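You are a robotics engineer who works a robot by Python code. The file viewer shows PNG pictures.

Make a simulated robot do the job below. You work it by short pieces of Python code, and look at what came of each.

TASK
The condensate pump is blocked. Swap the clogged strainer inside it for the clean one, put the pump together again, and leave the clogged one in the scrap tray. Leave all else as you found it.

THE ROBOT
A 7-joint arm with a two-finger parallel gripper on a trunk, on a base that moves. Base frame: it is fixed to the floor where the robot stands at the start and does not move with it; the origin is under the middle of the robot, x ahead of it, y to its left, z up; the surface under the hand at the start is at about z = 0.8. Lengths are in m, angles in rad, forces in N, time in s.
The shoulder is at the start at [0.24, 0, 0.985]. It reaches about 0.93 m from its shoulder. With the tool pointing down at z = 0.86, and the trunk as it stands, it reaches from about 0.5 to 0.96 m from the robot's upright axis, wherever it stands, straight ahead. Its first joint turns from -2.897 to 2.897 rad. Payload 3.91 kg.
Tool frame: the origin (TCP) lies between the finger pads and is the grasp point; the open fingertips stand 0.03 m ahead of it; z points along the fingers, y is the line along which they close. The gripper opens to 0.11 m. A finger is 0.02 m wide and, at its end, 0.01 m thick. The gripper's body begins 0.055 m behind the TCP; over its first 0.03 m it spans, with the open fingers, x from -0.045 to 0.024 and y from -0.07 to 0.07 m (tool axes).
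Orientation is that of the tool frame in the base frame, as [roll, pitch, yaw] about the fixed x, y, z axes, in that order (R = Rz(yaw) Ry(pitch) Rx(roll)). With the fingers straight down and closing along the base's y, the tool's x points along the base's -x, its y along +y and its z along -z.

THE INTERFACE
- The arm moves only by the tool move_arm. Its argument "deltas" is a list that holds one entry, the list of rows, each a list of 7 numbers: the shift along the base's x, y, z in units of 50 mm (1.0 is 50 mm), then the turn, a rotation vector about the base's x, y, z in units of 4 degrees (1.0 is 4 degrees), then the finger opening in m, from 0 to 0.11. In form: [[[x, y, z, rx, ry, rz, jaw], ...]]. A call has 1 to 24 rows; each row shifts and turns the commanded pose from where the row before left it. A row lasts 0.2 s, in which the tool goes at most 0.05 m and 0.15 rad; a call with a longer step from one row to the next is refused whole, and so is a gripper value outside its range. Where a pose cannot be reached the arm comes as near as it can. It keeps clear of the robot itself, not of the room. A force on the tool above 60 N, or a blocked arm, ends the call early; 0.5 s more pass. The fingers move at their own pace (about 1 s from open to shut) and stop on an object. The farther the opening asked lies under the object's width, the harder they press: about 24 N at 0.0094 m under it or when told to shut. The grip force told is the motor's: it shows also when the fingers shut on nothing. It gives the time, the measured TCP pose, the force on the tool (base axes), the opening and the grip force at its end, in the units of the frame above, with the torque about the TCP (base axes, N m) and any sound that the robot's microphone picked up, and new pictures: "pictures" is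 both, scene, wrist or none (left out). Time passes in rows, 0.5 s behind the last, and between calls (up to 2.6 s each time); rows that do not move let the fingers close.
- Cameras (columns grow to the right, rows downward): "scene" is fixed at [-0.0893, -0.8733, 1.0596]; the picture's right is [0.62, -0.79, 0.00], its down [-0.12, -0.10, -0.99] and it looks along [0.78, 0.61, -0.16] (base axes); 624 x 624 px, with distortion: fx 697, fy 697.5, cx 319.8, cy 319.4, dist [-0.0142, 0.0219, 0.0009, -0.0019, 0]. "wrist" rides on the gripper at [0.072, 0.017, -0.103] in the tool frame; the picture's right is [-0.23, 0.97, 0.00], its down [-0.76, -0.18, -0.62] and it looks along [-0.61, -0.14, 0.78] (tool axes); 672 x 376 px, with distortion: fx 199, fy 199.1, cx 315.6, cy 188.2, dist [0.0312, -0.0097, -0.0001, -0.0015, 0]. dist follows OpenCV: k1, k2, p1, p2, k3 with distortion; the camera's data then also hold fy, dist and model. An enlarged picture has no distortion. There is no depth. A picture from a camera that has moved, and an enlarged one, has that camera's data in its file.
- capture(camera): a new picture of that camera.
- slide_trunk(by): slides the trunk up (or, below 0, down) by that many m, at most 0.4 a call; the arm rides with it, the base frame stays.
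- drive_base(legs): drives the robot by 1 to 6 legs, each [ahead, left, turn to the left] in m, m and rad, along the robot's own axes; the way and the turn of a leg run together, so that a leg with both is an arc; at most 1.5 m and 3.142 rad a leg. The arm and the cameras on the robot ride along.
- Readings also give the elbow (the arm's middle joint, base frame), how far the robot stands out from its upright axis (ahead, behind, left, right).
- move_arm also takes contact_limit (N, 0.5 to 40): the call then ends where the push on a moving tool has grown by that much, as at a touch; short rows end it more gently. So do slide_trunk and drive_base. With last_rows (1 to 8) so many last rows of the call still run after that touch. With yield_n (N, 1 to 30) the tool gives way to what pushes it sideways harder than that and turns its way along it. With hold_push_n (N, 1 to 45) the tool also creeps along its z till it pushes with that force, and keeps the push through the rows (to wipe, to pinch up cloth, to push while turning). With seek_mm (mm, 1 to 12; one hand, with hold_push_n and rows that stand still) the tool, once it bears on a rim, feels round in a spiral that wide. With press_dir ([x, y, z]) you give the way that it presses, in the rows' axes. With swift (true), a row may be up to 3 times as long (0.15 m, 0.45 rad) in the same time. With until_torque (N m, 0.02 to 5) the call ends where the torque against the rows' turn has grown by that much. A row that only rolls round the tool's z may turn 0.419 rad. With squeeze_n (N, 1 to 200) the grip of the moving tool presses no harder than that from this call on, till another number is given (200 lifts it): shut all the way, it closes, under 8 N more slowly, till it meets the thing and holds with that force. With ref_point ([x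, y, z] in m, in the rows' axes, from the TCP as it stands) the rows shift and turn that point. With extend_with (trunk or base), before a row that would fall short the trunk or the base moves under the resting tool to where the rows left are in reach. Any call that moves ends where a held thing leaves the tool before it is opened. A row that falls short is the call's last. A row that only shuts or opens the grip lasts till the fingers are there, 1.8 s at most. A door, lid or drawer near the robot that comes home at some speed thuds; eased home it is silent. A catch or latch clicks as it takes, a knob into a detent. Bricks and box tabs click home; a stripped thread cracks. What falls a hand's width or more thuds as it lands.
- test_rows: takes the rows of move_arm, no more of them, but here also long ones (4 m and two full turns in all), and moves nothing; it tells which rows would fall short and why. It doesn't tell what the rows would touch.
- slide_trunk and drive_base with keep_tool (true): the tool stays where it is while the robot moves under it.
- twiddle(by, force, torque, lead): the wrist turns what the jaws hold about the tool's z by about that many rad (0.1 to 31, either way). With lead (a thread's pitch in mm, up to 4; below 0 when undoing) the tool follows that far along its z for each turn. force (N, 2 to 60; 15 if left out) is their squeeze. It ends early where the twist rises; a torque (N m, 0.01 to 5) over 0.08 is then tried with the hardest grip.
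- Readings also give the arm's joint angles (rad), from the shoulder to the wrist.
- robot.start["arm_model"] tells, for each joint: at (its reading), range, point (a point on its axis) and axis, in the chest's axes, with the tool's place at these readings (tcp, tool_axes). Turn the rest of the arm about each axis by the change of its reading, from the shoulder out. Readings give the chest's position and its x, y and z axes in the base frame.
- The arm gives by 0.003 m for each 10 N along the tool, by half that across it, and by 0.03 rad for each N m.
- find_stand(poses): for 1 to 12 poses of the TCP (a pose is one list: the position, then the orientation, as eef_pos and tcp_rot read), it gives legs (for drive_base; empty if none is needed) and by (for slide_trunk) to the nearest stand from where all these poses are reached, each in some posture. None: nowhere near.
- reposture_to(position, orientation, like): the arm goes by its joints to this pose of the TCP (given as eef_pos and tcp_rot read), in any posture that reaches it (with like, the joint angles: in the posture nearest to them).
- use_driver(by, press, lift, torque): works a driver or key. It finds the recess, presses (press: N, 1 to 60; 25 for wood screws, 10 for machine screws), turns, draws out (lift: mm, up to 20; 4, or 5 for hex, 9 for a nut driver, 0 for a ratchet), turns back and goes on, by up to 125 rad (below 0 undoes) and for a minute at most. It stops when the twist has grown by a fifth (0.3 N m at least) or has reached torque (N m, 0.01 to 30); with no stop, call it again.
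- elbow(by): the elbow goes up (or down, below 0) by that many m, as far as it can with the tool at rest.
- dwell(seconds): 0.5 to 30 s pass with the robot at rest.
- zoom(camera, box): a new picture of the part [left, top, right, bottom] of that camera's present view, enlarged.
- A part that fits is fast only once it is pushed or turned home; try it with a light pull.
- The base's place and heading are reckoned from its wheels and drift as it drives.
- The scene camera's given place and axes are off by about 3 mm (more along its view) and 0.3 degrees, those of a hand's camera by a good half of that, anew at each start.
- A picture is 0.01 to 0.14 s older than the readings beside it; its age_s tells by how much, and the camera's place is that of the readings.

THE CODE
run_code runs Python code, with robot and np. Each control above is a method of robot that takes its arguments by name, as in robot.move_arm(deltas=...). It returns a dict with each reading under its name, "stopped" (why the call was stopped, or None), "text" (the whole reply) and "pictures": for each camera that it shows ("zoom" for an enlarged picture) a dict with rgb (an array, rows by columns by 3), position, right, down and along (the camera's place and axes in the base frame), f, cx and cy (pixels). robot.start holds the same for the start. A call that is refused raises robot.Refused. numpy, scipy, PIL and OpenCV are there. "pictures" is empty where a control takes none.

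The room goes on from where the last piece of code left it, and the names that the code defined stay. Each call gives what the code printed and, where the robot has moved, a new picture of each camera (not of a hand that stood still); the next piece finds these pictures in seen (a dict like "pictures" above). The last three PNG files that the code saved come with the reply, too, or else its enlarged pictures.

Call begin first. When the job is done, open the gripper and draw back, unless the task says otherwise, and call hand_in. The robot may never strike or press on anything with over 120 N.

Request:
begin()

```text
The code runs in /workdir/runs/start0.
clock: 0.0
eef_pos: [0.6484, -0.1524, 1.0219]
tcp_rot: [-3.14, -0.001, 3.141]
ft_force: [0.2, 0.7, 0.2]
ft_torque: [-0.02, 0.02, 0.0]
gripper_width: 0.1103
finger_force: 0.1
joint angles: [-0.661, 1.983, 1.234, 1.815, 1.08, 1.77, 1.868]
elbow: [0.5177, 0.1724, 1.1397]
trunk travel left (down, up): [-0.5, 0.182]
robot x, y, heading: [0.0017, -0.0024, -0.001]
stands out: [0.694, 0.34, 0.34, 0.34]
chest position: [0.1398, 0.0, 0.9853]
chest axes: [[1.0, 0.0, 0.0], [0.0, 1.0, 0.0], [0.0, 0.0, 1.0]]
at 0 s; pictures: scene, wrist
```

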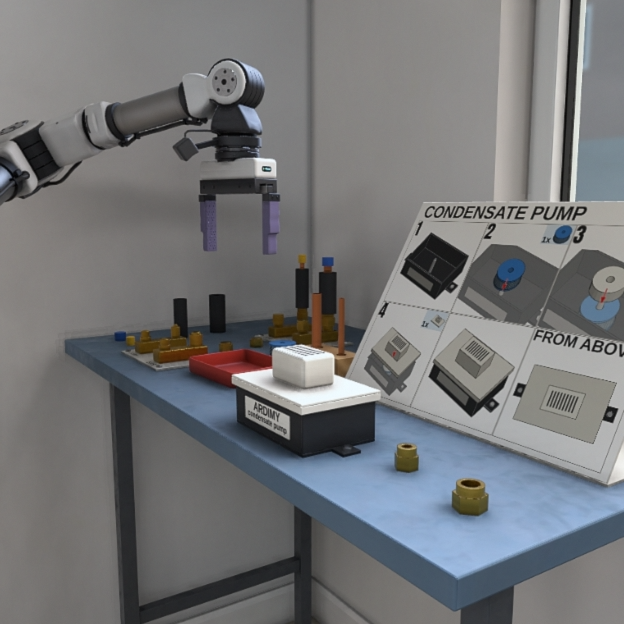

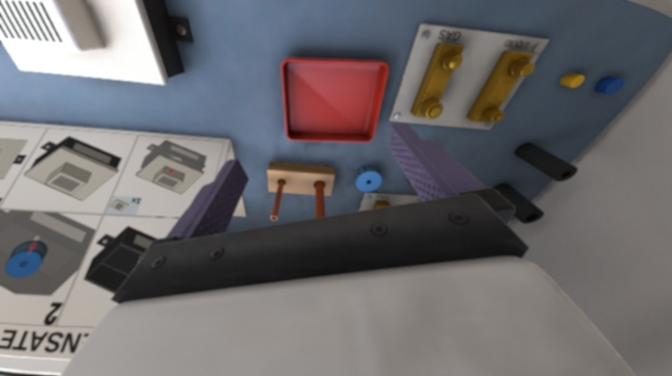

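```python
print(robot.start.keys())
print(robot.start['arm_model'])
for k,v in robot.start['pictures'].items():
    print(k,{a:b for a,b in v.items() if a!='rgb'})
from PIL import Image
a=robot.zoom(camera='scene',box=[350,190,624,464]); Image.fromarray(a['pictures']['zoom']['rgb']).save('z1.png')
a=robot.zoom(camera='scene',box=[210,300,410,500]); Image.fromarray(a['pictures']['zoom']['rgb']).save('z2.png')
a=robot.zoom(camera='scene',box=[150,230,370,450]); Image.fromarray(a['pictures']['zoom']['rgb']).save('z3.png')
print(a['text'])
```

```text
dict_keys(['stopped', 'text', 'clock', 'eef_pos', 'tcp_rot', 'ft_force', 'ft_torque', 'gripper_width', 'finger_force', 'joint angles', 'elbow', 'trunk travel left (down, up)', 'robot x, y, heading', 'stands out', 'chest position', 'chest axes', 'pictures', 'arm_model'])
{'at': [-0.66131, 1.98252, 1.2336, 1.81497, 1.08071, 1.76889, 1.86698], 'range': [[-2.86234, 2.86234], [-1.15192, 2.16421], [-2.56563, 2.56563], [0.03491, 2.56563], [-2.86234, 2.86234], [-2.00713, 2.00713], [-3.00197, 3.00197]], 'point': [[0.1, 0.0, 0.1], [0.1, 0.0, 0.0], [0.1781, 0.0608, 0.0432], [0.3771, 0.1735, 0.1548], [0.4389, 0.0777, 0.1938], [0.5089, -0.1519, 0.2421], [0.509, -0.1519, 0.1721]], 'axis': [[0.0, 0.0, -1.0], [0.6141, -0.7892, 0.0], [0.7232, 0.5628, 0.4003], [0.5013, -0.0291, -0.8648], [0.2861, -0.9376, 0.1974], [0.9564, 0.2919, 0.0003], [0.0004, -0.0005, -1.0]], 'slides': [False, False, False, False, False, False, False], 'tcp': [0.509, -0.152, 0.0371], 'tool_axes': [[-1.0, 0.0, -0.0004], [0.0, 1.0, -0.0005], [0.0004, -0.0005, -1.0]]}
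scene {'position': array([-0.0893, -0.8733,  1.0596]), 'right': array([ 0.6152, -0.7884,  0.    ]), 'down': array([-0.1223, -0.0955, -0.9879]), 'along': array([ 0.7789,  0.6077, -0.1552]), 'f': 697.0, 'cx': 319.8, 'cy': 319.4, 'fy': 697.5, 'dist': array([-0.0142,  0.0219,  0.0009, -0.0019,  0.    ]), 'model': 'radial', 'age_s': 0.11}
wrist {'position': array([ 0.5754, -0.135 ,  1.1257]), 'right': array([ 2.270e-01,  9.739e-01, -6.000e-04]), 'down': array([ 0.762 , -0.1772,  0.6227]), 'along': array([ 0.6064, -0.1418, -0.7824]), 'f': 199.0, 'cx': 315.6, 'cy': 188.2, 'fy': 199.1, 'dist': array([ 0.0312, -0.0097, -0.0001, -0.0015,  0.    ]), 'model': 'radial', 'age_s': 0.039}
2.84 times; it has an f, cx and cy of its own
at 0 s; pictures: z1.png, z2.png, z3.png
```

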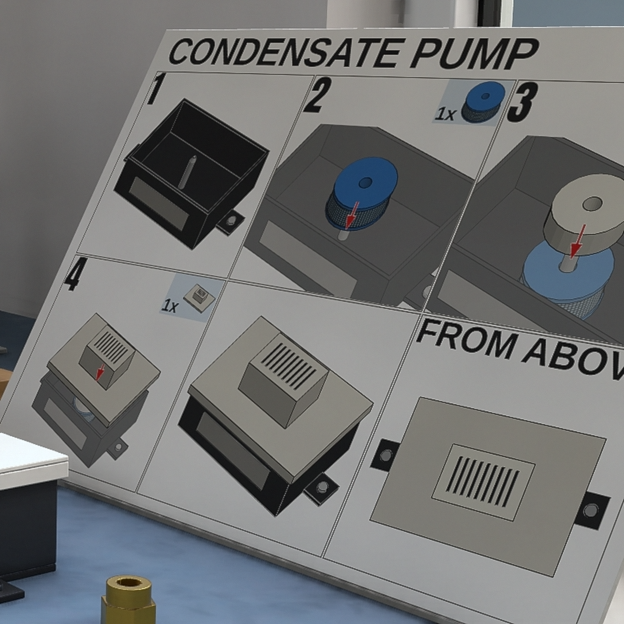

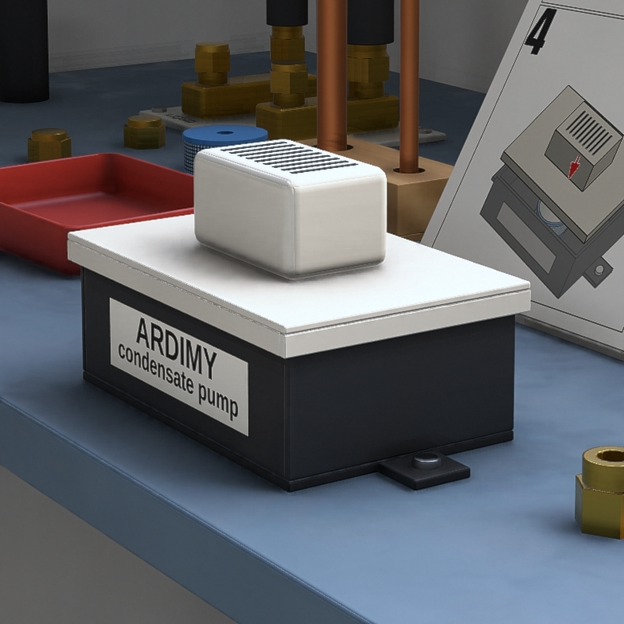

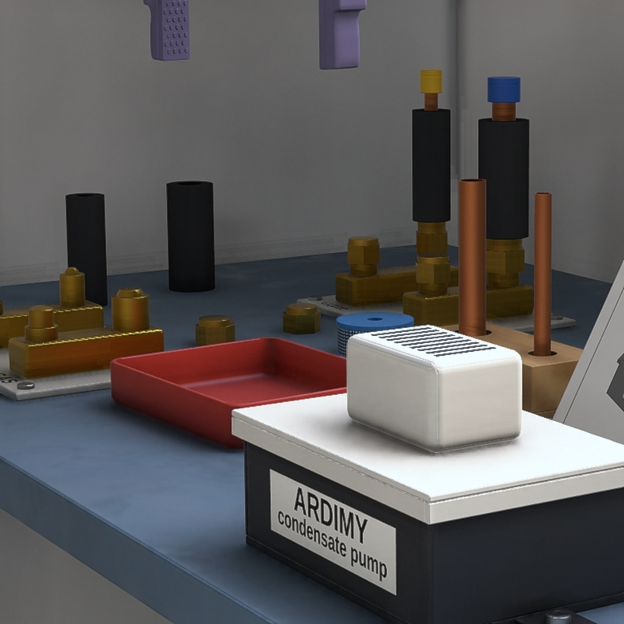

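```python
import cv2
from scipy.spatial.transform import Rotation as Rot
def save(p,name,rot=False):
    im=p['rgb']
    if rot: im=im[::-1,::-1]
    Image.fromarray(np.ascontiguousarray(im)).save(name)
def Z(cam,box,name=None,rot=False):
    a=robot.zoom(camera=cam,box=box); p=a['pictures']['zoom']
    if name: save(p,name,rot)
    return p
def ray(p,u,v):
    fy=p.get('fy',p['f'])
    if 'dist' in p and p['dist'] is not None:
        K=np.array([[p['f'],0,p['cx']],[0,fy,p['cy']],[0,0,1.]])
        x,y=cv2.undistortPoints(np.array([[[u,v]]],float),K,np.array(p['dist'],float)).ravel()
    else:
        x,y=(u-p['cx'])/p['f'],(v-p['cy'])/fy
    d=np.array(p['along'])+x*np.array(p['right'])+y*np.array(p['down'])
    return np.array(p['position']),d/np.linalg.norm(d)
def onz(p,u,v,z):
    o,d=ray(p,u,v); return o+d*(z-o[2])/d[2]
def proj(p,P):
    P=np.array(P,float)-p['position']
    c=np.array([P@p['right'],P@p['down'],P@p['along']])
    x,y=c[0]/c[2],c[1]/c[2]
    if 'dist' in p and p['dist'] is not None:
        k1,k2,p1,p2,k3=p['dist']; r2=x*x+y*y; s=1+k1*r2+k2*r2*r2+k3*r2**3
        x,y=x*s+2*p1*x*y+p2*(r2+2*x*x), y*s+p1*(r2+2*y*y)+2*p2*x*y
    return np.array([p['cx']+p['f']*x,p['cy']+p.get('fy',p['f'])*y])
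def tri(*obs):
    A=np.zeros((3,3));b=np.zeros(3);L=[]
    for p,u,v in obs:
        o,d=ray(p,u,v);M=np.eye(3)-np.outer(d,d);A+=M;b+=M@o;L.append((o,M))
    X=np.linalg.solve(A,b)
    return X,[float(np.linalg.norm(M@(X-o))) for o,M in L]
S0=robot.start['pictures']['scene'];W0=robot.start['pictures']['wrist']
p1=Z('wrist',[0,110,260,376],'z1.png',True)
p2=Z('wrist',[250,30,450,230],'z2.png')
p3=Z('scene',[520,210,624,340],'z3.png')
print({a:b for a,b in p2.items() if a!='rgb'},p2['rgb'].shape)
```

```text
{'position': array([ 0.5754, -0.135 ,  1.1257]), 'right': array([ 2.270e-01,  9.739e-01, -6.000e-04]), 'down': array([ 0.762 , -0.1772,  0.6227]), 'along': array([ 0.6064, -0.1418, -0.7824]), 'f': 380.7, 'cx': 271.0, 'cy': 297.7, 'age_s': 0.039} (378, 672, 3)
at 0 s; pictures: z1.png, z2.png, z3.png
```

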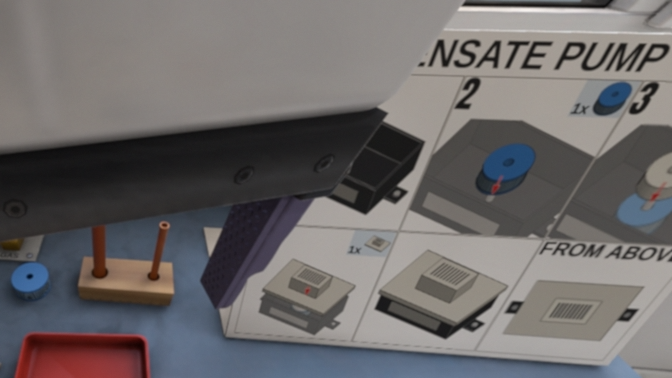

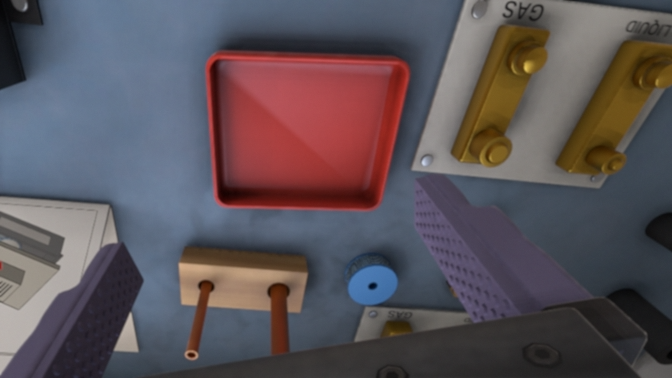

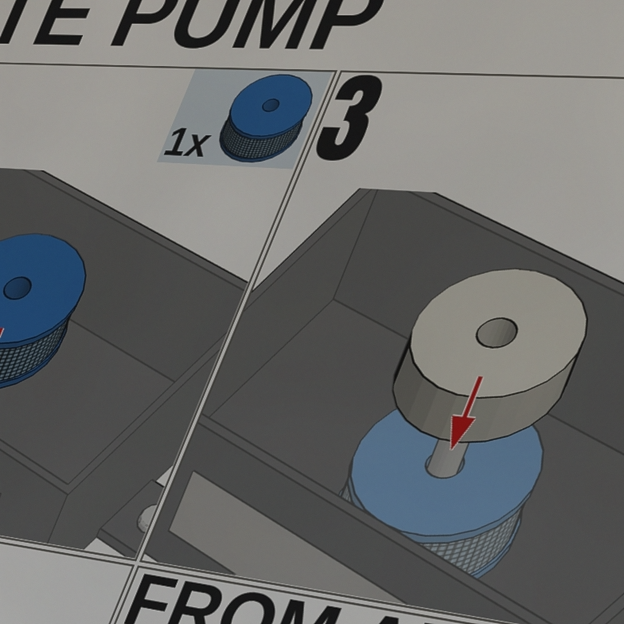

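```python
def s2(u,v,box=(210,300,410,500)):
    s=(box[2]-box[0])/624
    return box[0]+u*s,box[1]+v*s
# lid left corner (near, +y)
for z in (0.8,0.86,0.87):
    print(z,[onz(S0,*s2(u,v),z).round(3) for u,v in [(68,233),(285,330),(531,282)]])
print('base',[onz(S0,*s2(u,v),0.8).round(3) for u,v in [(83,380),(289,491),(513,440),(426,462)]])
b3=(150,230,370,450)
print('strainer',tri((S0,*s2(375,319,b3)),(p2,372,286)))
print('tray',tri((S0,*s2(112,361,b3)),(p2,406,62)), tri((S0,*s2(270,339,b3)),(p2,380,207)))
print('pipe',tri((S0,*s2(543,194,b3)),(p2,191,355)))
print('lid far',[onz(W0,u,v,0.865).round(3) for u,v in [(165,84),(18,71)]])
print('tab',onz(W0,181,30,0.805))
```

```text
0.8 [array([ 0.68 , -0.095,  0.8  ]), array([ 0.61 , -0.296,  0.8  ]), array([ 0.743, -0.336,  0.8  ])]
0.86 [array([ 0.502, -0.275,  0.86 ]), array([ 0.448, -0.43 ,  0.86 ]), array([ 0.55, -0.46,  0.86])]
0.87 [array([ 0.472, -0.305,  0.87 ]), array([ 0.421, -0.452,  0.87 ]), array([ 0.518, -0.481,  0.87 ])]
base [array([ 0.505, -0.279,  0.8  ]), array([ 0.458, -0.423,  0.8  ]), array([ 0.549, -0.454,  0.8  ]), array([ 0.511, -0.443,  0.8  ])]
strainer (array([ 0.80989739, -0.08987175,  0.83235368]), [0.0008580655124440709, 0.0008580655124438302])
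tray (array([ 0.62885614, -0.05551317,  0.83166603]), [0.0009392218430781615, 0.0009392218430780176]) (array([ 0.73000966, -0.07784658,  0.83087762]), [0.000624950421125928, 0.0006249504211260733])
pipe (array([ 0.77178017, -0.24381027,  0.92487624]), [1.8206887693674892e-05, 1.820688769340376e-05])
lid far [array([ 0.587, -0.318,  0.865]), array([ 0.538, -0.469,  0.865])]
tab [ 0.54133989 -0.29878611  0.805     ]
at 0 s; pictures: none, as the robot has not moved
```

```python
ST={'r':robot.start}
def Rof(rpy): return Rot.from_euler('xyz',rpy)
def Rdown(yaw_deg,tilt=0):
    return Rot.from_euler('z',yaw_deg,degrees=True)*Rot.from_euler('y',tilt,degrees=True)*Rot.from_matrix(np.diag([-1.,1,-1]))
CMD={'p':np.array(robot.start['eef_pos']),'R':Rof(robot.start['tcp_rot']),'j':0.11}
def show(r):
    print('t',r['clock'],'pos',r['eef_pos'],'rot',r['tcp_rot'],'F',r['ft_force'],'T',r['ft_torque'],'w',r['gripper_width'],'gf',r['finger_force'],'stop',r['stopped'])
    print('   ',r['text'].split('\n')[-1][:400])
def mkrows(p0,R0,p,R,jaw,step=0.03,rstep=0.1):
    d=np.array(p)-p0; rv=(R*R0.inv()).as_rotvec()
    n=int(max(1,np.ceil(np.linalg.norm(d)/step-1e-9),np.ceil(np.linalg.norm(rv)/rstep-1e-9)))
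    return [[*(d/n/0.05),*(np.degrees(rv)/n/4),jaw] for i in range(n)]
def cur():
    r=ST['r']; return np.array(r['eef_pos']),Rof(r['tcp_rot'])
def mv(rows,**kw):
    rows=[[float(x) for x in r] for r in rows]
    r=robot.move_arm(deltas=[rows],**kw); ST['r']=r; return r
def goto(p=None,R=None,jaw=None,step=0.03,rstep=0.1,quiet=False,**kw):
    p0,R0=cur()
    if p is None:p=p0
    if R is None:R=R0
    if jaw is None: jaw=CMD['j']
    CMD['j']=jaw
    rows=mkrows(p0,R0,p,R,jaw,step,rstep)
    while rows:
        r=mv(rows[:24],**kw); rows=rows[24:]
        if r['stopped']: break
    if not quiet: show(r)
    return r
def test(p,R,jaw=0.11):
    p0,R0=cur()
    rows=[[float(x) for x in r] for r in mkrows(p0,R0,p,R,jaw,0.05,0.15)]
    print(robot.test_rows(deltas=[rows])['text'])
test([0.50,-0.36,1.02],Rdown(-18))
test([0.50,-0.36,0.84],Rdown(-18))
r=goto([0.50,-0.36,1.02],Rdown(-18))
print(r['text'])
```

```text
every row is in reach
every row is in reach
t 2.3 pos [0.5013, -0.3584, 1.021] rot [3.139, 0.003, 2.827] F [-0.5, 0.1, -0.1] T [-0.05, 0.0, -0.02] w 0.1103 gf 0.0 stop None
    chest axes: [[1.0, 0.0001, 0.0001], [-0.0001, 1.0, -0.0002], [-0.0001, 0.0002, 1.0]]
clock: 2.3
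eef_pos: [0.5013, -0.3584, 1.021]
tcp_rot: [3.139, 0.003, 2.827]
ft_force: [-0.5, 0.1, -0.1]
ft_torque: [-0.05, 0.0, -0.02]
gripper_width: 0.1103
finger_force: 0.0
joint angles: [-0.063, 1.997, 1.257, 1.791, 1.082, 1.759, 1.614]
elbow: [0.5652, -0.0139, 1.1433]
joints allow a turn about the tool's z of: [1.396, -4.712]
trunk travel left (down, up): [-0.5, 0.182]
robot x, y, heading: [0.0017, -0.0024, -0.001]
stands out: [0.636, 0.34, 0.34, 0.429]
chest position: [0.1397, 0.0002, 0.985]
chest axes: [[1.0, 0.0001, 0.0001], [-0.0001, 1.0, -0.0002], [-0.0001, 0.0002, 1.0]]
at 2 s; pictures: scene, wrist
```

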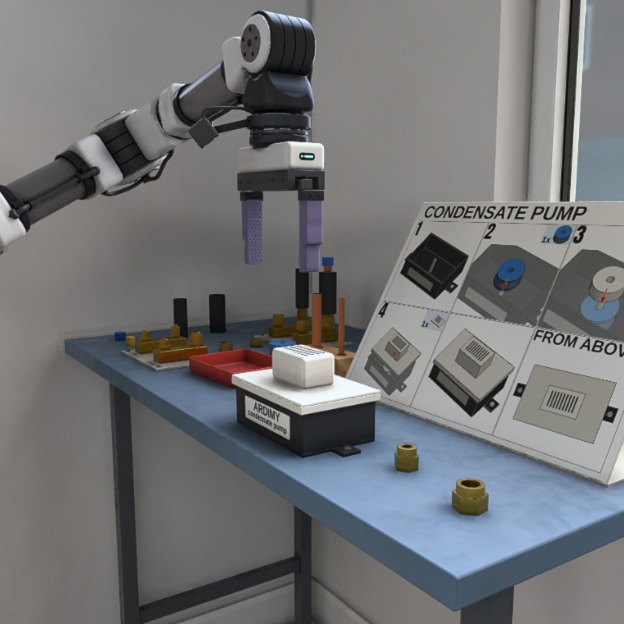

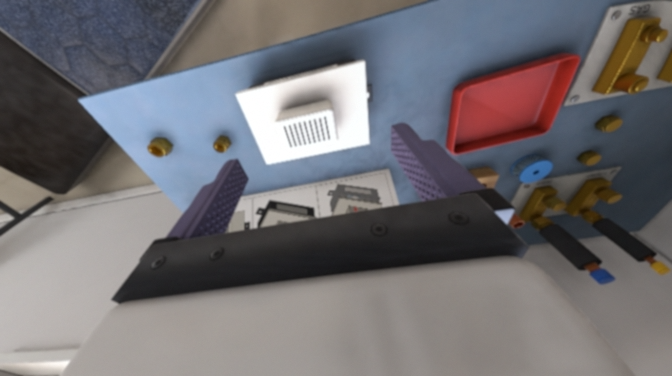

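```python
W1=seen['wrist'];S1=seen['scene']
w1=Z('wrist',[215,50,400,170],'z1.png')
s1=Z('scene',[225,330,385,470],'z2.png')
print({a:b for a,b in w1.items() if a!='rgb'},w1['rgb'].shape)
print({a:b for a,b in s1.items() if a!='rgb'},s1['rgb'].shape)
```

```text
{'position': array([ 0.4371, -0.3194,  1.1245]), 'right': array([0.5166, 0.8562, 0.0023]), 'down': array([ 0.6673, -0.4044,  0.6255]), 'along': array([ 0.5364, -0.3215, -0.7803]), 'f': 635.1, 'cx': 360.7, 'cy': 435.0, 'age_s': 0.037} (378, 672, 3)
{'position': array([-0.0893, -0.8733,  1.0596]), 'right': array([ 0.6152, -0.7884,  0.    ]), 'down': array([-0.1223, -0.0955, -0.9879]), 'along': array([ 0.7789,  0.6077, -0.1552]), 'f': 2717.3, 'cx': 369.4, 'cy': -2.2, 'age_s': 0.075} (624, 624, 3)
at 2 s; pictures: z1.png, z2.png
```

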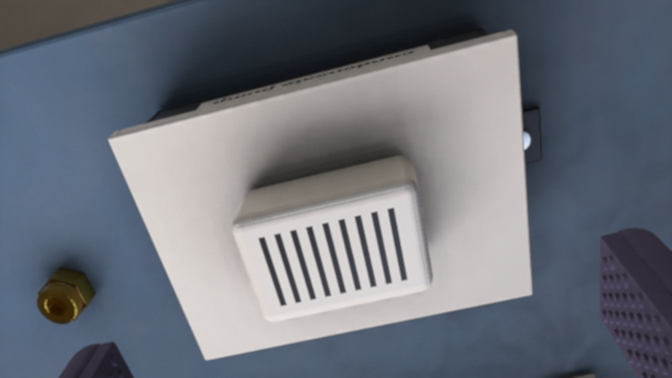

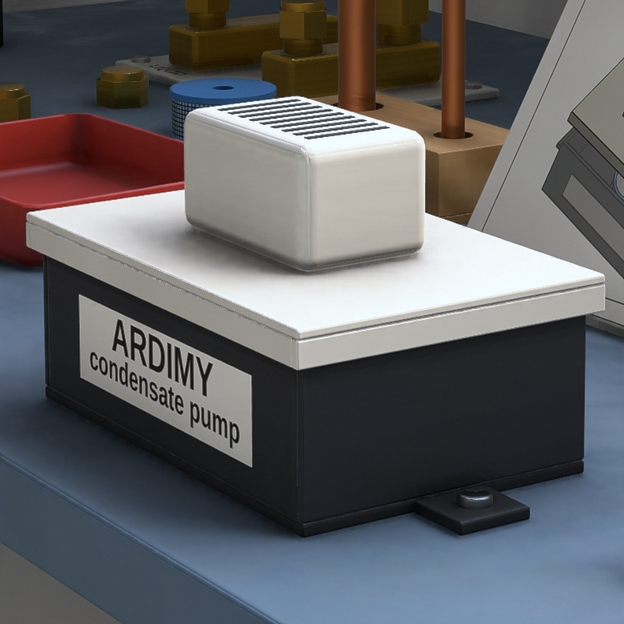

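```python
A,e=tri((s1,26,213),(w1,517,35));print('near+y',A,e)
B,e=tri((s1,298,333),(w1,108,139));print('near-y',B,e)
C,e=tri((s1,605,276),(w1,205,360));print('far-y',C,e)
zl=(A[2]+B[2]+C[2])/3
D=onz(w1,532,294,zl);print('far+y',D, tri((W0,165,84),(w1,532,294)), tri((W0,18,71),(w1,205,360)))
cs=np.array([onz(w1,u,v,zl) for u,v in [(517,35),(108,139),(205,360),(532,294)]])
print(cs,cs.mean(0))
for i in range(4):
    d=cs[(i+1)%4]-cs[i];print(np.linalg.norm(d),np.degrees(np.arctan2(d[1],d[0])))
# slots
P,e=tri((s1,391,127),(w1,284,305));print('slot far -y',P,e)
P2,e=tri((s1,309,139),(w1,262,238));print('slot near -y',P2,e)
zt=(P[2]+P2[2])/2
sl=np.array([onz(w1,u,v,zt) for u,v in [(284,305),(262,238),(391,209),(404,280)]]);print(sl,sl.mean(0))
ho=np.array([onz(w1,u,v,zt-0.002) for u,v in [(232,225),(267,323),(432,289),(415,182)]]);print(ho,ho.mean(0))
for i in range(4):
    d=ho[(i+1)%4]-ho[i];print(np.linalg.norm(d),np.degrees(np.arctan2(d[1],d[0])))
print('table corner',tri((S1,458,577),(W1,80,99)))
print('nut',tri((S1,470,483),(W1,155,149)))
```

```text
near+y [ 0.49070723 -0.28708778  0.86395572] [0.0005351168211313803, 0.0005351168211314318]
near-y [ 0.44197896 -0.43505316  0.86268761] [5.350966612681141e-05, 5.350966612681443e-05]
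far-y [ 0.53848413 -0.46751262  0.86311354] [0.00022496661399235026, 0.00022496661399228678]
far+y [ 0.58715359 -0.31962265  0.86325229] (array([ 0.5870887 , -0.31945399,  0.86284946]), [0.00030745768018228937, 0.000307457680182326]) (array([ 0.5377613 , -0.46608283,  0.86651861]), [0.0008722805994866504, 0.0008722805994863948])
[[ 0.49124576 -0.28736673  0.86325229]
 [ 0.44193232 -0.43476043  0.86325229]
 [ 0.53825425 -0.46722676  0.86325229]
 [ 0.58715359 -0.31962265  0.86325229]] [ 0.51464648 -0.37724414  0.86325229]
0.15542431508773238 -108.49867041699059
0.10164632733022351 -18.626932346056826
0.15549314043951767 71.67062880974723
0.10118674322822731 161.4110723303791
slot far -y [ 0.52085122 -0.40433296  0.90056778] [0.0007546285939323042, 0.0007546285939321907]
slot near -y [ 0.49471272 -0.39542569  0.90040235] [0.0004485234156708844, 0.0004485234156708036]
[[ 0.52028958 -0.40374943  0.90048507]
 [ 0.49435816 -0.39504335  0.90048507]
 [ 0.50938804 -0.3499484   0.90048507]
 [ 0.53526555 -0.35888827  0.90048507]] [ 0.51482533 -0.37690736  0.90048507]
[[ 0.4854035  -0.40208227  0.89848507]
 [ 0.52398642 -0.41491143  0.89848507]
 [ 0.54498863 -0.35179454  0.89848507]
 [ 0.50621265 -0.33854755  0.89848507]] [ 0.5151478  -0.37683395  0.89848507]
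0.04065991301626224 -18.392416945680406
0.066519430705851 71.59508386843673
0.04097632145068021 161.1383526882307
0.06685568110576467 -108.13486582836238
table corner (array([ 0.33171038, -0.66703687,  0.80181552]), [0.002079985565273295, 0.0020799855652732023])
nut (array([ 0.43755736, -0.62439951,  0.82726512]), [0.0015865784749207368, 0.0015865784749210302])
at 2 s; pictures: none, as the robot has not moved
```

```python
PC=np.array([0.5148,-0.3770]);YAW=-18.4
eu=np.array([np.cos(np.radians(YAW)),np.sin(np.radians(YAW)),0]);ev=np.array([-eu[1],eu[0],0])
def T(u,v,z): return np.array([PC[0],PC[1],z])+u*eu+v*ev
def UV(P): d=np.array(P)-np.array([PC[0],PC[1],0]); return np.array([d@eu,d@ev,P[2]]).round(4)
def projN(p,P):
    P=P-p['position']
    cx,cy,cz=P@p['right'],P@p['down'],P@p['along']
    cz=np.where(cz<1e-3,np.nan,cz)
    x,y=cx/cz,cy/cz
    if 'dist' in p and p['dist'] is not None:
        k1,k2,p1,p2,k3=p['dist']; r2=x*x+y*y; r2=np.where(r2>4.5,np.nan,r2); s=1+k1*r2+k2*r2*r2+k3*r2**3
        x,y=x*s+2*p1*x*y+p2*(r2+2*x*x), y*s+p1*(r2+2*y*y)+2*p2*x*y
    return np.nan_to_num(p['cx']+p['f']*x,nan=-9),np.nan_to_num(p['cy']+p.get('fy',p['f'])*y,nan=-9)
def topmap(p,z,ur,vr,res,grid=0.05,name=None):
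    us=np.arange(ur[1],ur[0],-res);vs=np.arange(vr[1],vr[0],-res)
    V,U=np.meshgrid(vs,us)
    P=np.array([PC[0],PC[1],z])+U[...,None]*eu+V[...,None]*ev
    mx,my=projN(p,P)
    im=cv2.remap(np.ascontiguousarray(p['rgb']),mx.astype(np.float32),my.astype(np.float32),cv2.INTER_CUBIC)
    if grid:
        ov=im.copy()
        for u in np.arange(np.ceil(ur[0]/grid)*grid,ur[1],grid):
            y=int(round((ur[1]-u)/res));cv2.line(ov,(0,y),(im.shape[1],y),(0,255,0),1);cv2.putText(im,'%.3g'%round(u,4),(0,y-2),0,0.4,(255,255,0),1)
        for v in np.arange(np.ceil(vr[0]/grid)*grid,vr[1],grid):
            x=int(round((vr[1]-v)/res));cv2.line(ov,(x,0),(x,im.shape[0]),(0,255,0),1);cv2.putText(im,'%.3g'%round(v,4),(x+2,12),0,0.4,(255,255,0),1)
        im=cv2.addWeighted(im,0.75,ov,0.25,0)
    if name: Image.fromarray(im).save(name)
    return im
topmap(W1,0.80,(-0.15,0.35),(-0.4,0.6),0.001,name='z1.png')
topmap(W0,0.80,(-0.15,0.35),(-0.2,0.8),0.001,name='z2.png');
```

```text
at 2 s; pictures: z1.png, z2.png
```

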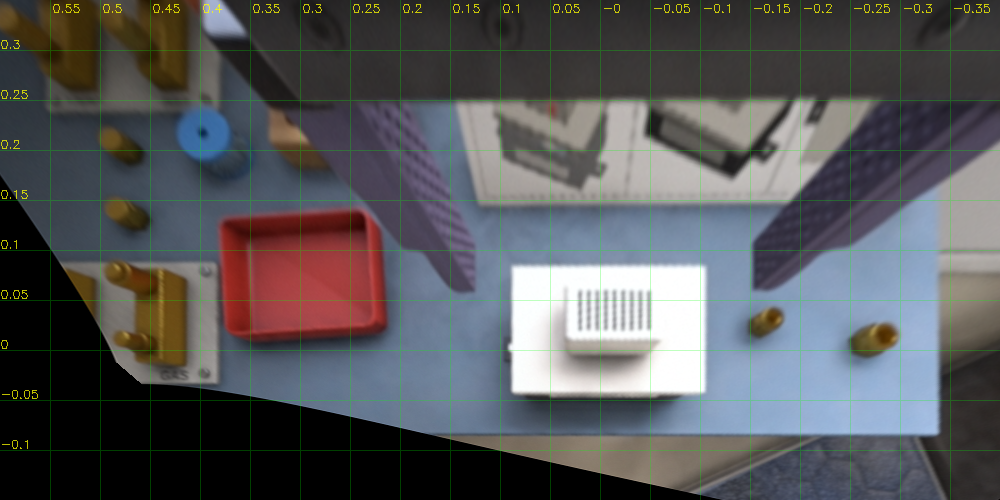

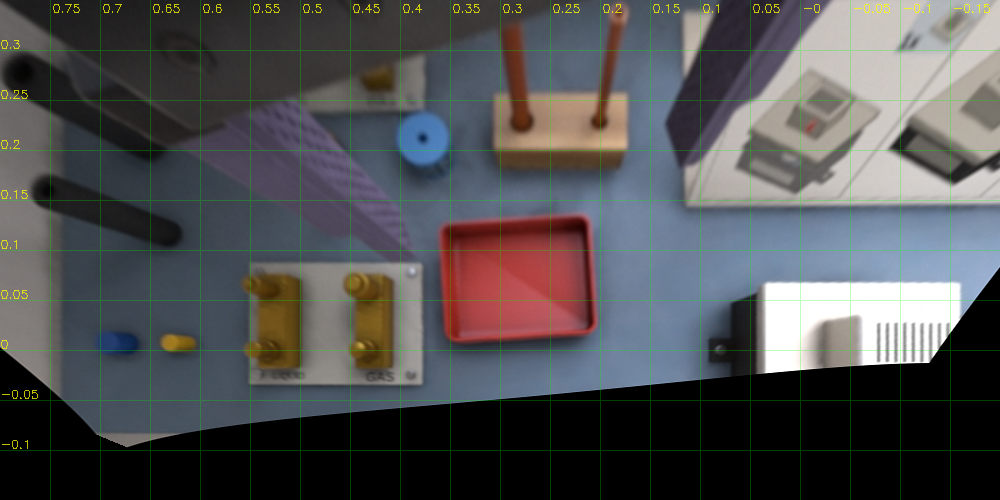

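```python
RD=Rdown(YAW)
r=goto(T(0,0,0.945),RD,jaw=0.095,step=0.02)
r=goto(T(0,0,0.945),RD,jaw=0.095,step=0.02)
print(UV(r['eef_pos']))
w2=Z('wrist',[200,40,440,230],'z1.png')
s2_=Z('scene',[220,260,400,440],'z2.png')
```

```text
t 3.6 pos [0.5147, -0.3779, 0.944] rot [-3.139, -0.004, 2.82] F [0.9, 0.3, 1.0] T [-0.01, -0.02, 0.01] w 0.0951 gf 0.1 stop None
    chest axes: [[1.0, 0.0, 0.0001], [0.0, 1.0, -0.0001], [-0.0001, 0.0001, 1.0]]
t 4.4 pos [0.5134, -0.3777, 0.9454] rot [3.137, 0.002, 2.819] F [-0.4, -0.7, 0.2] T [-0.02, 0.0, 0.03] w 0.0951 gf 0.1 stop None
    chest axes: [[1.0, 0.0, 0.0], [0.0, 1.0, 0.0], [0.0, 0.0, 1.0]]
[-0.0011 -0.0011  0.9454]
at 4 s; pictures: scene, wrist, z1.png, z2.png
```

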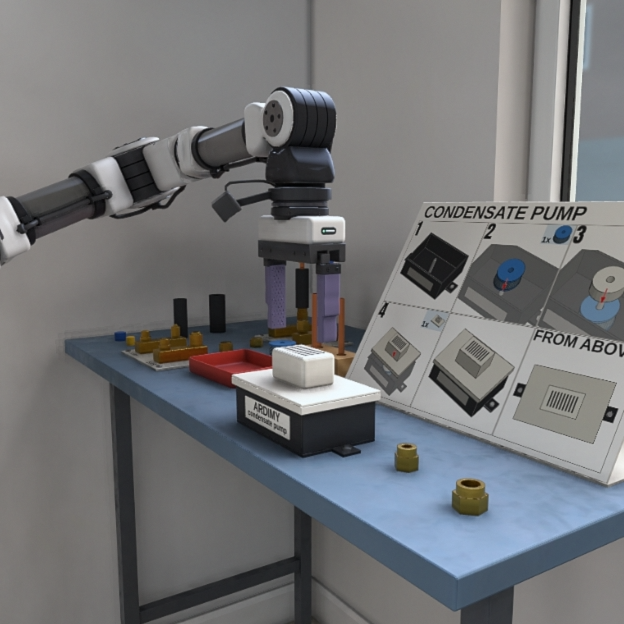

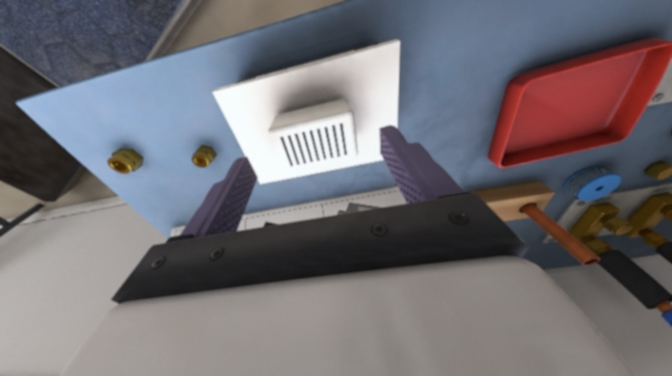

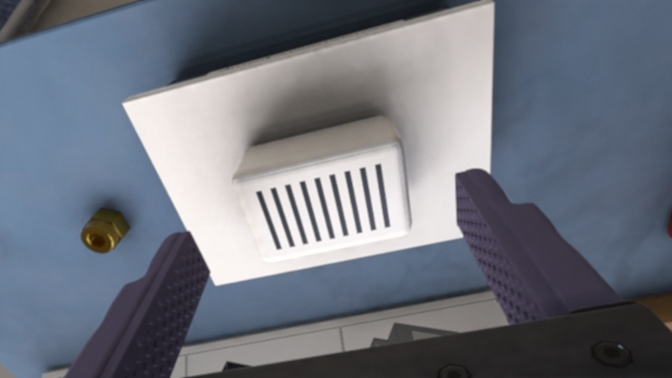

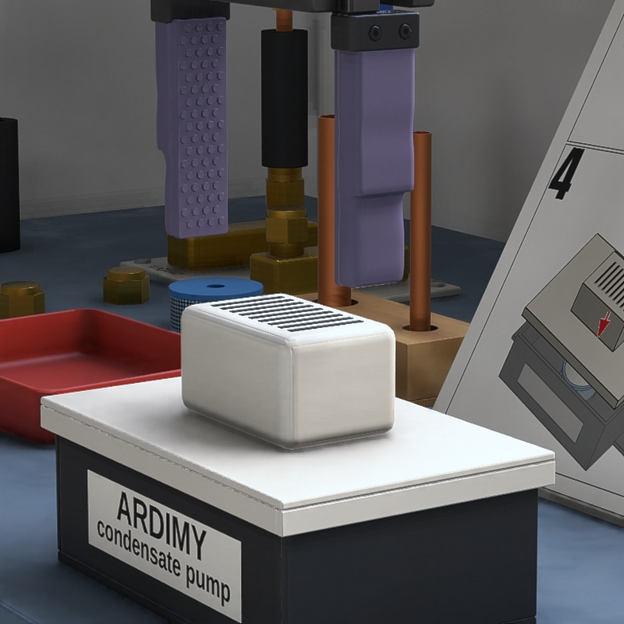

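```python
def toolpt(r,q): return np.array(r['eef_pos'])+Rof(r['tcp_rot']).apply(q)
r=ST['r'];w=r['gripper_width']/2
for q in [(0.01,w,0.03),(-0.01,w,0.03),(0.01,-w,0.03),(0.01,-w-0.01,0.03),(-0.01,-w-0.01,0.03),(-0.01,-w,0.03)]:
    print(q,proj(s2_,toolpt(r,q)).round(0),proj(w2,toolpt(r,q)).round(0))
print([UV(onz(w2,u,v,0.8632)) for u,v in [(494,3),(123,104),(215,285)]])
print([UV(onz(w2,u,v,0.9005)) for u,v in [(256,193),(277,250),(381,164),(390,227)]])
CMD['p']=np.array([0.5138,-0.3775,0.945]);CMD['R']=Rof([3.1405,0.001,2.8198])
def go(p=None,R=None,jaw=None,step=0.03,rstep=0.1,quiet=False,tail=0,**kw):
    p=CMD['p'].copy() if p is None else np.array(p,float)
    R=CMD['R'] if R is None else R
    if jaw is None: jaw=CMD['j']
    CMD['j']=jaw
    rows=mkrows(CMD['p'],CMD['R'],p,R,jaw,step,rstep)+[[0,0,0,0,0,0,jaw]]*tail
    while rows:
        r=mv(rows[:24],**kw); rows=rows[24:]
        if r['stopped']: break
    if r['stopped']:
        CMD['p'],CMD['R']=cur()
    else:
        CMD['p'],CMD['R']=p,R
    if not quiet: sh(r)
    return r
def sh(r):
    e=(Rof(r['tcp_rot'])*RD.inv()).as_rotvec(degrees=True).round(2)
    print('t',r['clock'],'uvz',UV(r['eef_pos']),'cmd',UV(CMD['p']),'rot',e,'F',r['ft_force'],'T',r['ft_torque'],'w',r['gripper_width'],'gf',r['finger_force'],'stop',r['stopped'])
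    known=('clock','eef_pos','tcp_rot','ft_force','ft_torque','gripper_width','finger_force','joint angles','elbow','joints allow','trunk travel','robot x','stands out','chest')
    for l in r['text'].split('\n'):
        if not l.startswith(known): print('   >>',l)
r=go(T(0,0,0.90),RD,step=0.01,contact_limit=6)
```

```text
(0.01, 0.04755, 0.03) [186. 252.] [454. 173.]
(-0.01, 0.04755, 0.03) [236. 247.] [456. 224.]
(0.01, -0.04755, 0.03) [339. 298.] [198. 229.]
(0.01, -0.057550000000000004, 0.03) [357. 304.] [174. 234.]
(-0.01, -0.057550000000000004, 0.03) [410. 297.] [196. 275.]
(-0.01, -0.04755, 0.03) [392. 291.] [219. 271.]
[array([-0.0504,  0.0758,  0.8632]), array([-0.0508, -0.0789,  0.8632]), array([ 0.0498, -0.0796,  0.8632])]
[array([-0.0138, -0.0264,  0.9005]), array([ 0.0134, -0.0264,  0.9005]), array([-0.014 ,  0.0234,  0.9005]), array([0.0136, 0.0231, 0.9005])]
t 6.7 uvz [0.0017 0.0017 0.8998] cmd [0.  0.  0.9] rot [ 0.21 -0.19 -0.08] F [-0.2, 0.1, 0.3] T [0.01, 0.02, -0.03] w 0.0951 gf 0.1 stop None
at 7 s; pictures: scene, wrist
```

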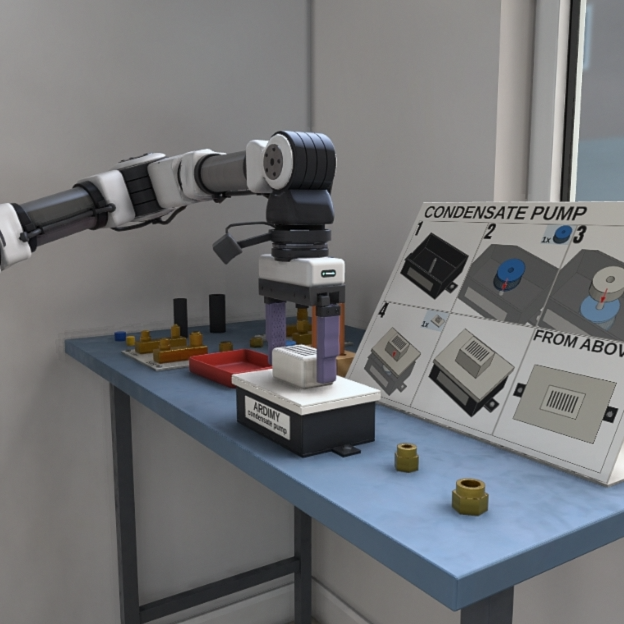

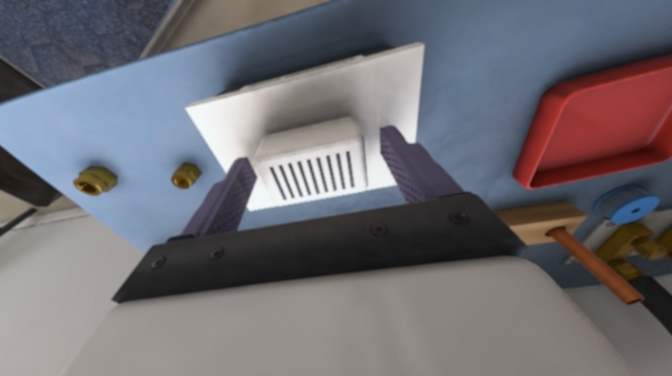

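```python
r=go(jaw=0.0,tail=3,squeeze_n=24)
w3=Z('wrist',[170,30,450,230],'z1.png')
s3=Z('scene',[220,280,400,460],'z2.png')
```

```text
t 8.3 uvz [0.0016 0.0013 0.8998] cmd [0.  0.  0.9] rot [ 0.1  -0.16 -0.08] F [-1.2, 0.3, -0.1] T [-0.14, -0.19, 0.06] w 0.0697 gf 23.7 stop None
   >> mean force: [-0.04, 0.12, 0.22]
at 8 s; pictures: scene, wrist, z1.png, z2.png
```

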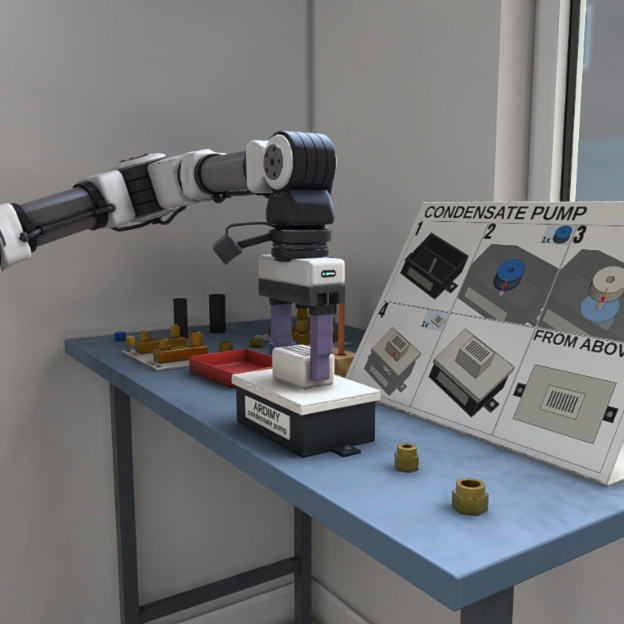

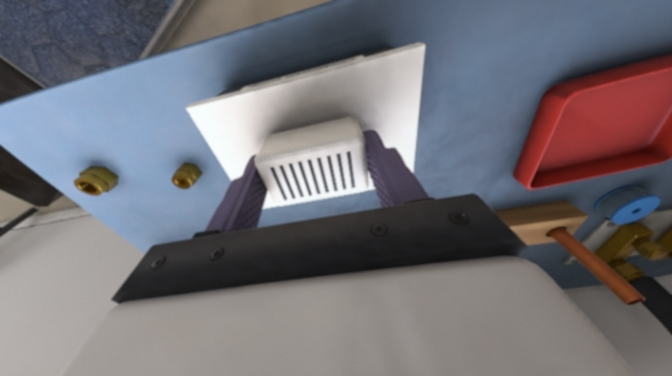

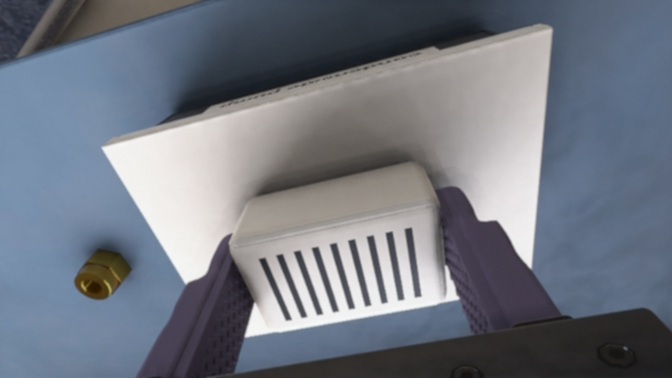

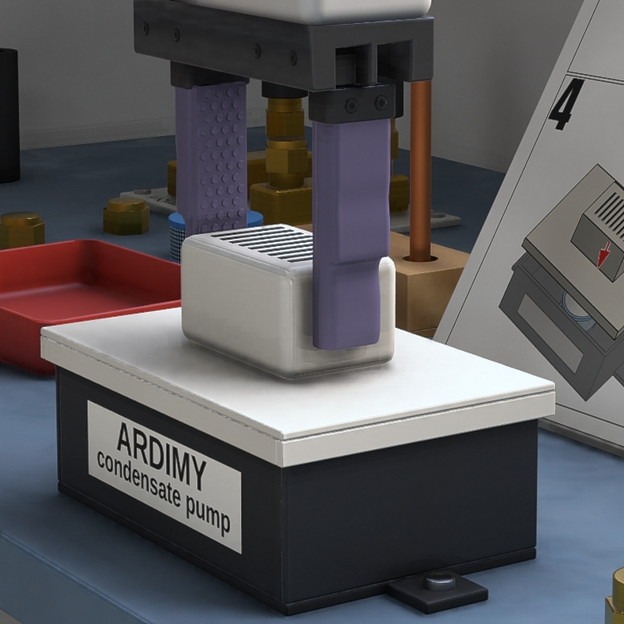

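```python
LIDGRIP=(CMD['p'].copy(),CMD['R']); W_lidhome=w3; S_lidhome=s3
r=go(T(0,0,0.915),step=0.003,contact_limit=12,tail=2)
if not r['stopped']:
    r=go(T(0,0,0.97),step=0.008,contact_limit=10,tail=3)
s4=Z('scene',[220,280,400,460],'z2.png')
```

```text
t 9.9 uvz [6.000e-04 1.100e-03 9.159e-01] cmd [0.    0.    0.915] rot [ 0.1  -0.16 -0.08] F [0.2, -0.4, -2.9] T [0.0, 0.0, 0.02] w 0.0697 gf 24.2 stop None
   >> mean force: [0.29, 0.06, -2.61]
   >> heard: pop
t 12.9 uvz [ 1.900e-03 -6.000e-04  9.717e-01] cmd [0.   0.   0.97] rot [ 0.1  -0.16 -0.08] F [-0.5, 0.2, -2.6] T [0.01, -0.01, -0.01] w 0.0697 gf 24.2 stop None
   >> mean force: [0.09, -0.05, -2.32]
at 13 s; pictures: scene, wrist, z2.png
```

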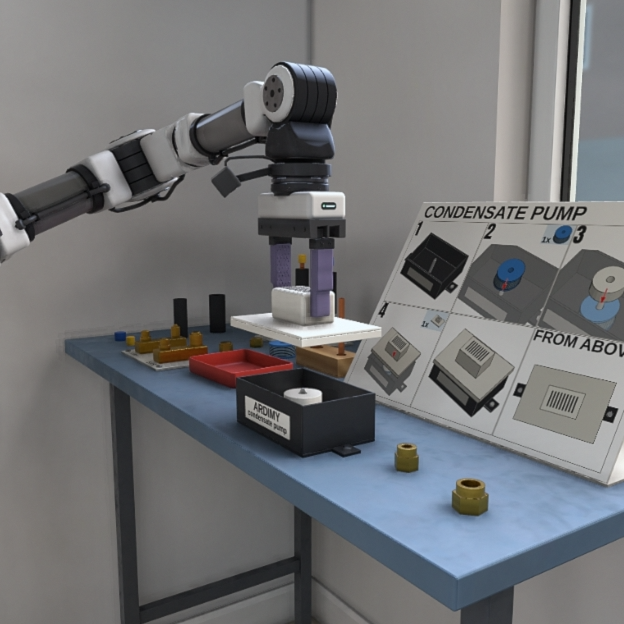

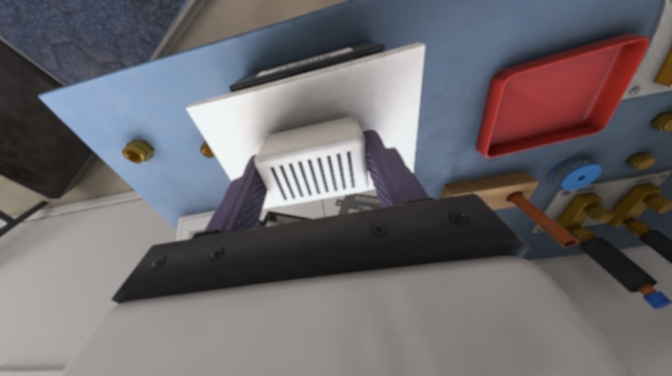

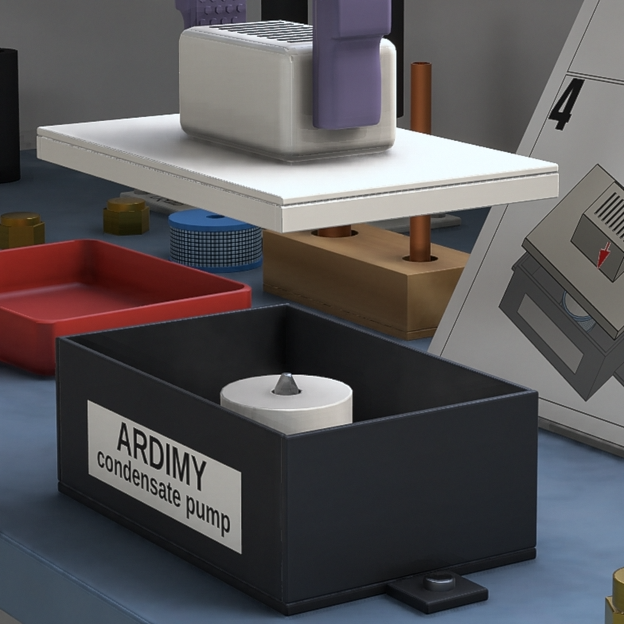

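```python
W4=seen['wrist'];S4=seen['scene']
print('tray rim',[UV(onz(W4,u,v,0.828)) for u,v in [(490,76),(478,155),(647,36),(604,128)]])
print('tray rim',[UV(onz(p2,u,v,0.828)) for u,v in [(206,52),(216,209),(410,58),(381,210)]])
test(T(-0.047,0.19,0.848),RD,0.0)
r=go(T(-0.045,0.185,0.97),step=0.02)
r=go(T(-0.045,0.185,0.875),step=0.015,contact_limit=5)
s5=Z('scene',[120,280,320,480],'z2.png')
```

```text
tray rim [array([0.0127, 0.1919, 0.828 ]), array([0.1153, 0.2051, 0.828 ]), array([0.008 , 0.3398, 0.828 ]), array([0.1103, 0.3505, 0.828 ])]
tray rim [array([0.0146, 0.2086, 0.828 ]), array([0.1262, 0.2154, 0.828 ]), array([0.0055, 0.3438, 0.828 ]), array([0.1142, 0.3542, 0.828 ])]
every row is in reach
t 15.4 uvz [-0.0445  0.1851  0.9712] cmd [-0.045  0.185  0.97 ] rot [ 0.1  -0.16 -0.08] F [-0.1, -0.3, -2.6] T [0.0, -0.01, 0.0] w 0.0697 gf 23.8 stop None
t 19.5 uvz [-0.0439  0.1847  0.8752] cmd [-0.045  0.185  0.875] rot [ 0.1  -0.16 -0.08] F [0.0, 0.1, -2.7] T [-0.01, 0.01, 0.01] w 0.0697 gf 24.0 stop None
at 20 s; pictures: scene, wrist, z2.png
```

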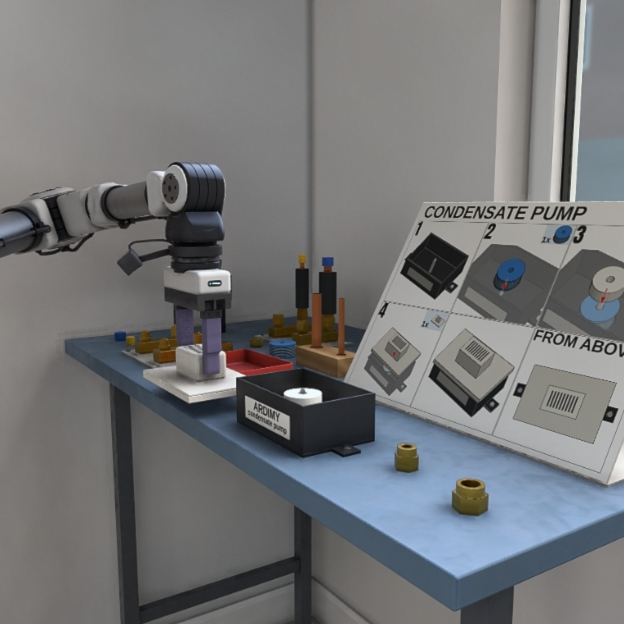

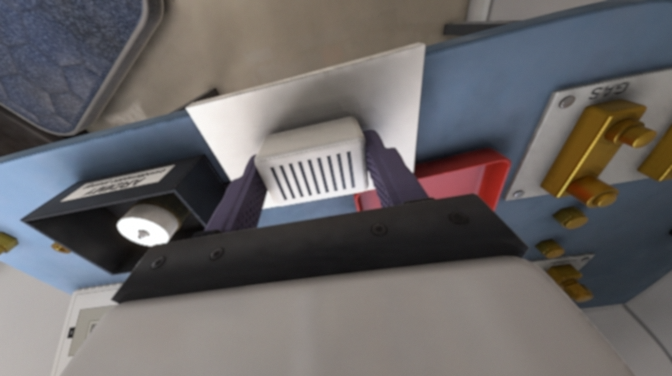

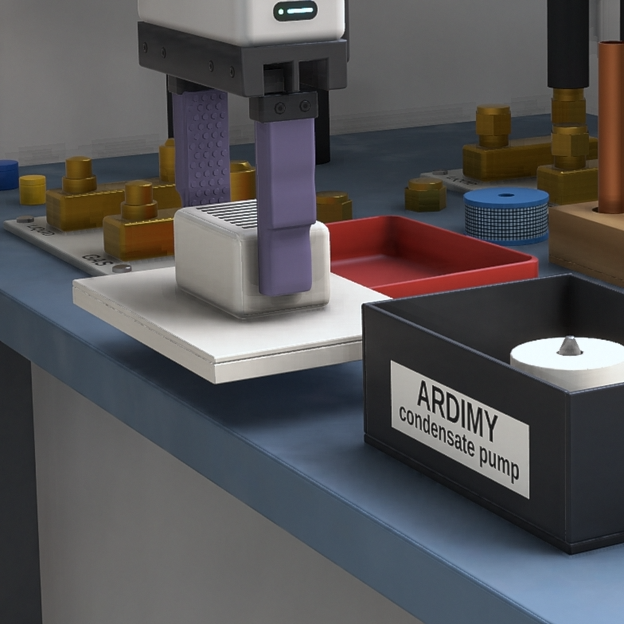

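```python
r=go(T(-0.045,0.185,0.856),step=0.004,contact_limit=4)
if not r['stopped']:
    r=go(T(-0.045,0.185,0.840),step=0.0015,contact_limit=4)
r=robot.dwell(seconds=0.6);ST['r']=r;sh(r)
s5=Z('scene',[120,280,320,480],'z2.png')
```

```text
t 21.0 uvz [-0.0452  0.1846  0.8561] cmd [-0.045  0.185  0.856] rot [ 0.1  -0.16 -0.08] F [0.4, 0.0, -1.7] T [-0.03, -0.02, 0.02] w 0.0697 gf 23.7 stop None
t 22.6 uvz [-0.045   0.1834  0.8524] cmd [-0.045   0.1834  0.8524] rot [ 0.1  -0.16 -0.08] F [0.1, -0.3, -2.8] T [-0.01, 0.02, 0.02] w 0.0697 gf 24.1 stop stopped in row 5: the force on the tool changed by as much as was asked; the commanded pose now lies on the row's line, as far along as the tool got
   >> stopped in row 5: the force on the tool changed by as much as was asked; the commanded pose now lies on the row's line, as far along as the tool got
t 23.2 uvz [-0.0449  0.1834  0.8525] cmd [-0.045   0.1834  0.8524] rot [ 0.1  -0.16 -0.08] F [-0.6, 0.3, -3.1] T [-0.02, -0.01, 0.0] w 0.0697 gf 23.6 stop None
   >> mean force: [0.12, -0.22, -2.31]
at 23 s; pictures: scene, wrist, z2.png
```

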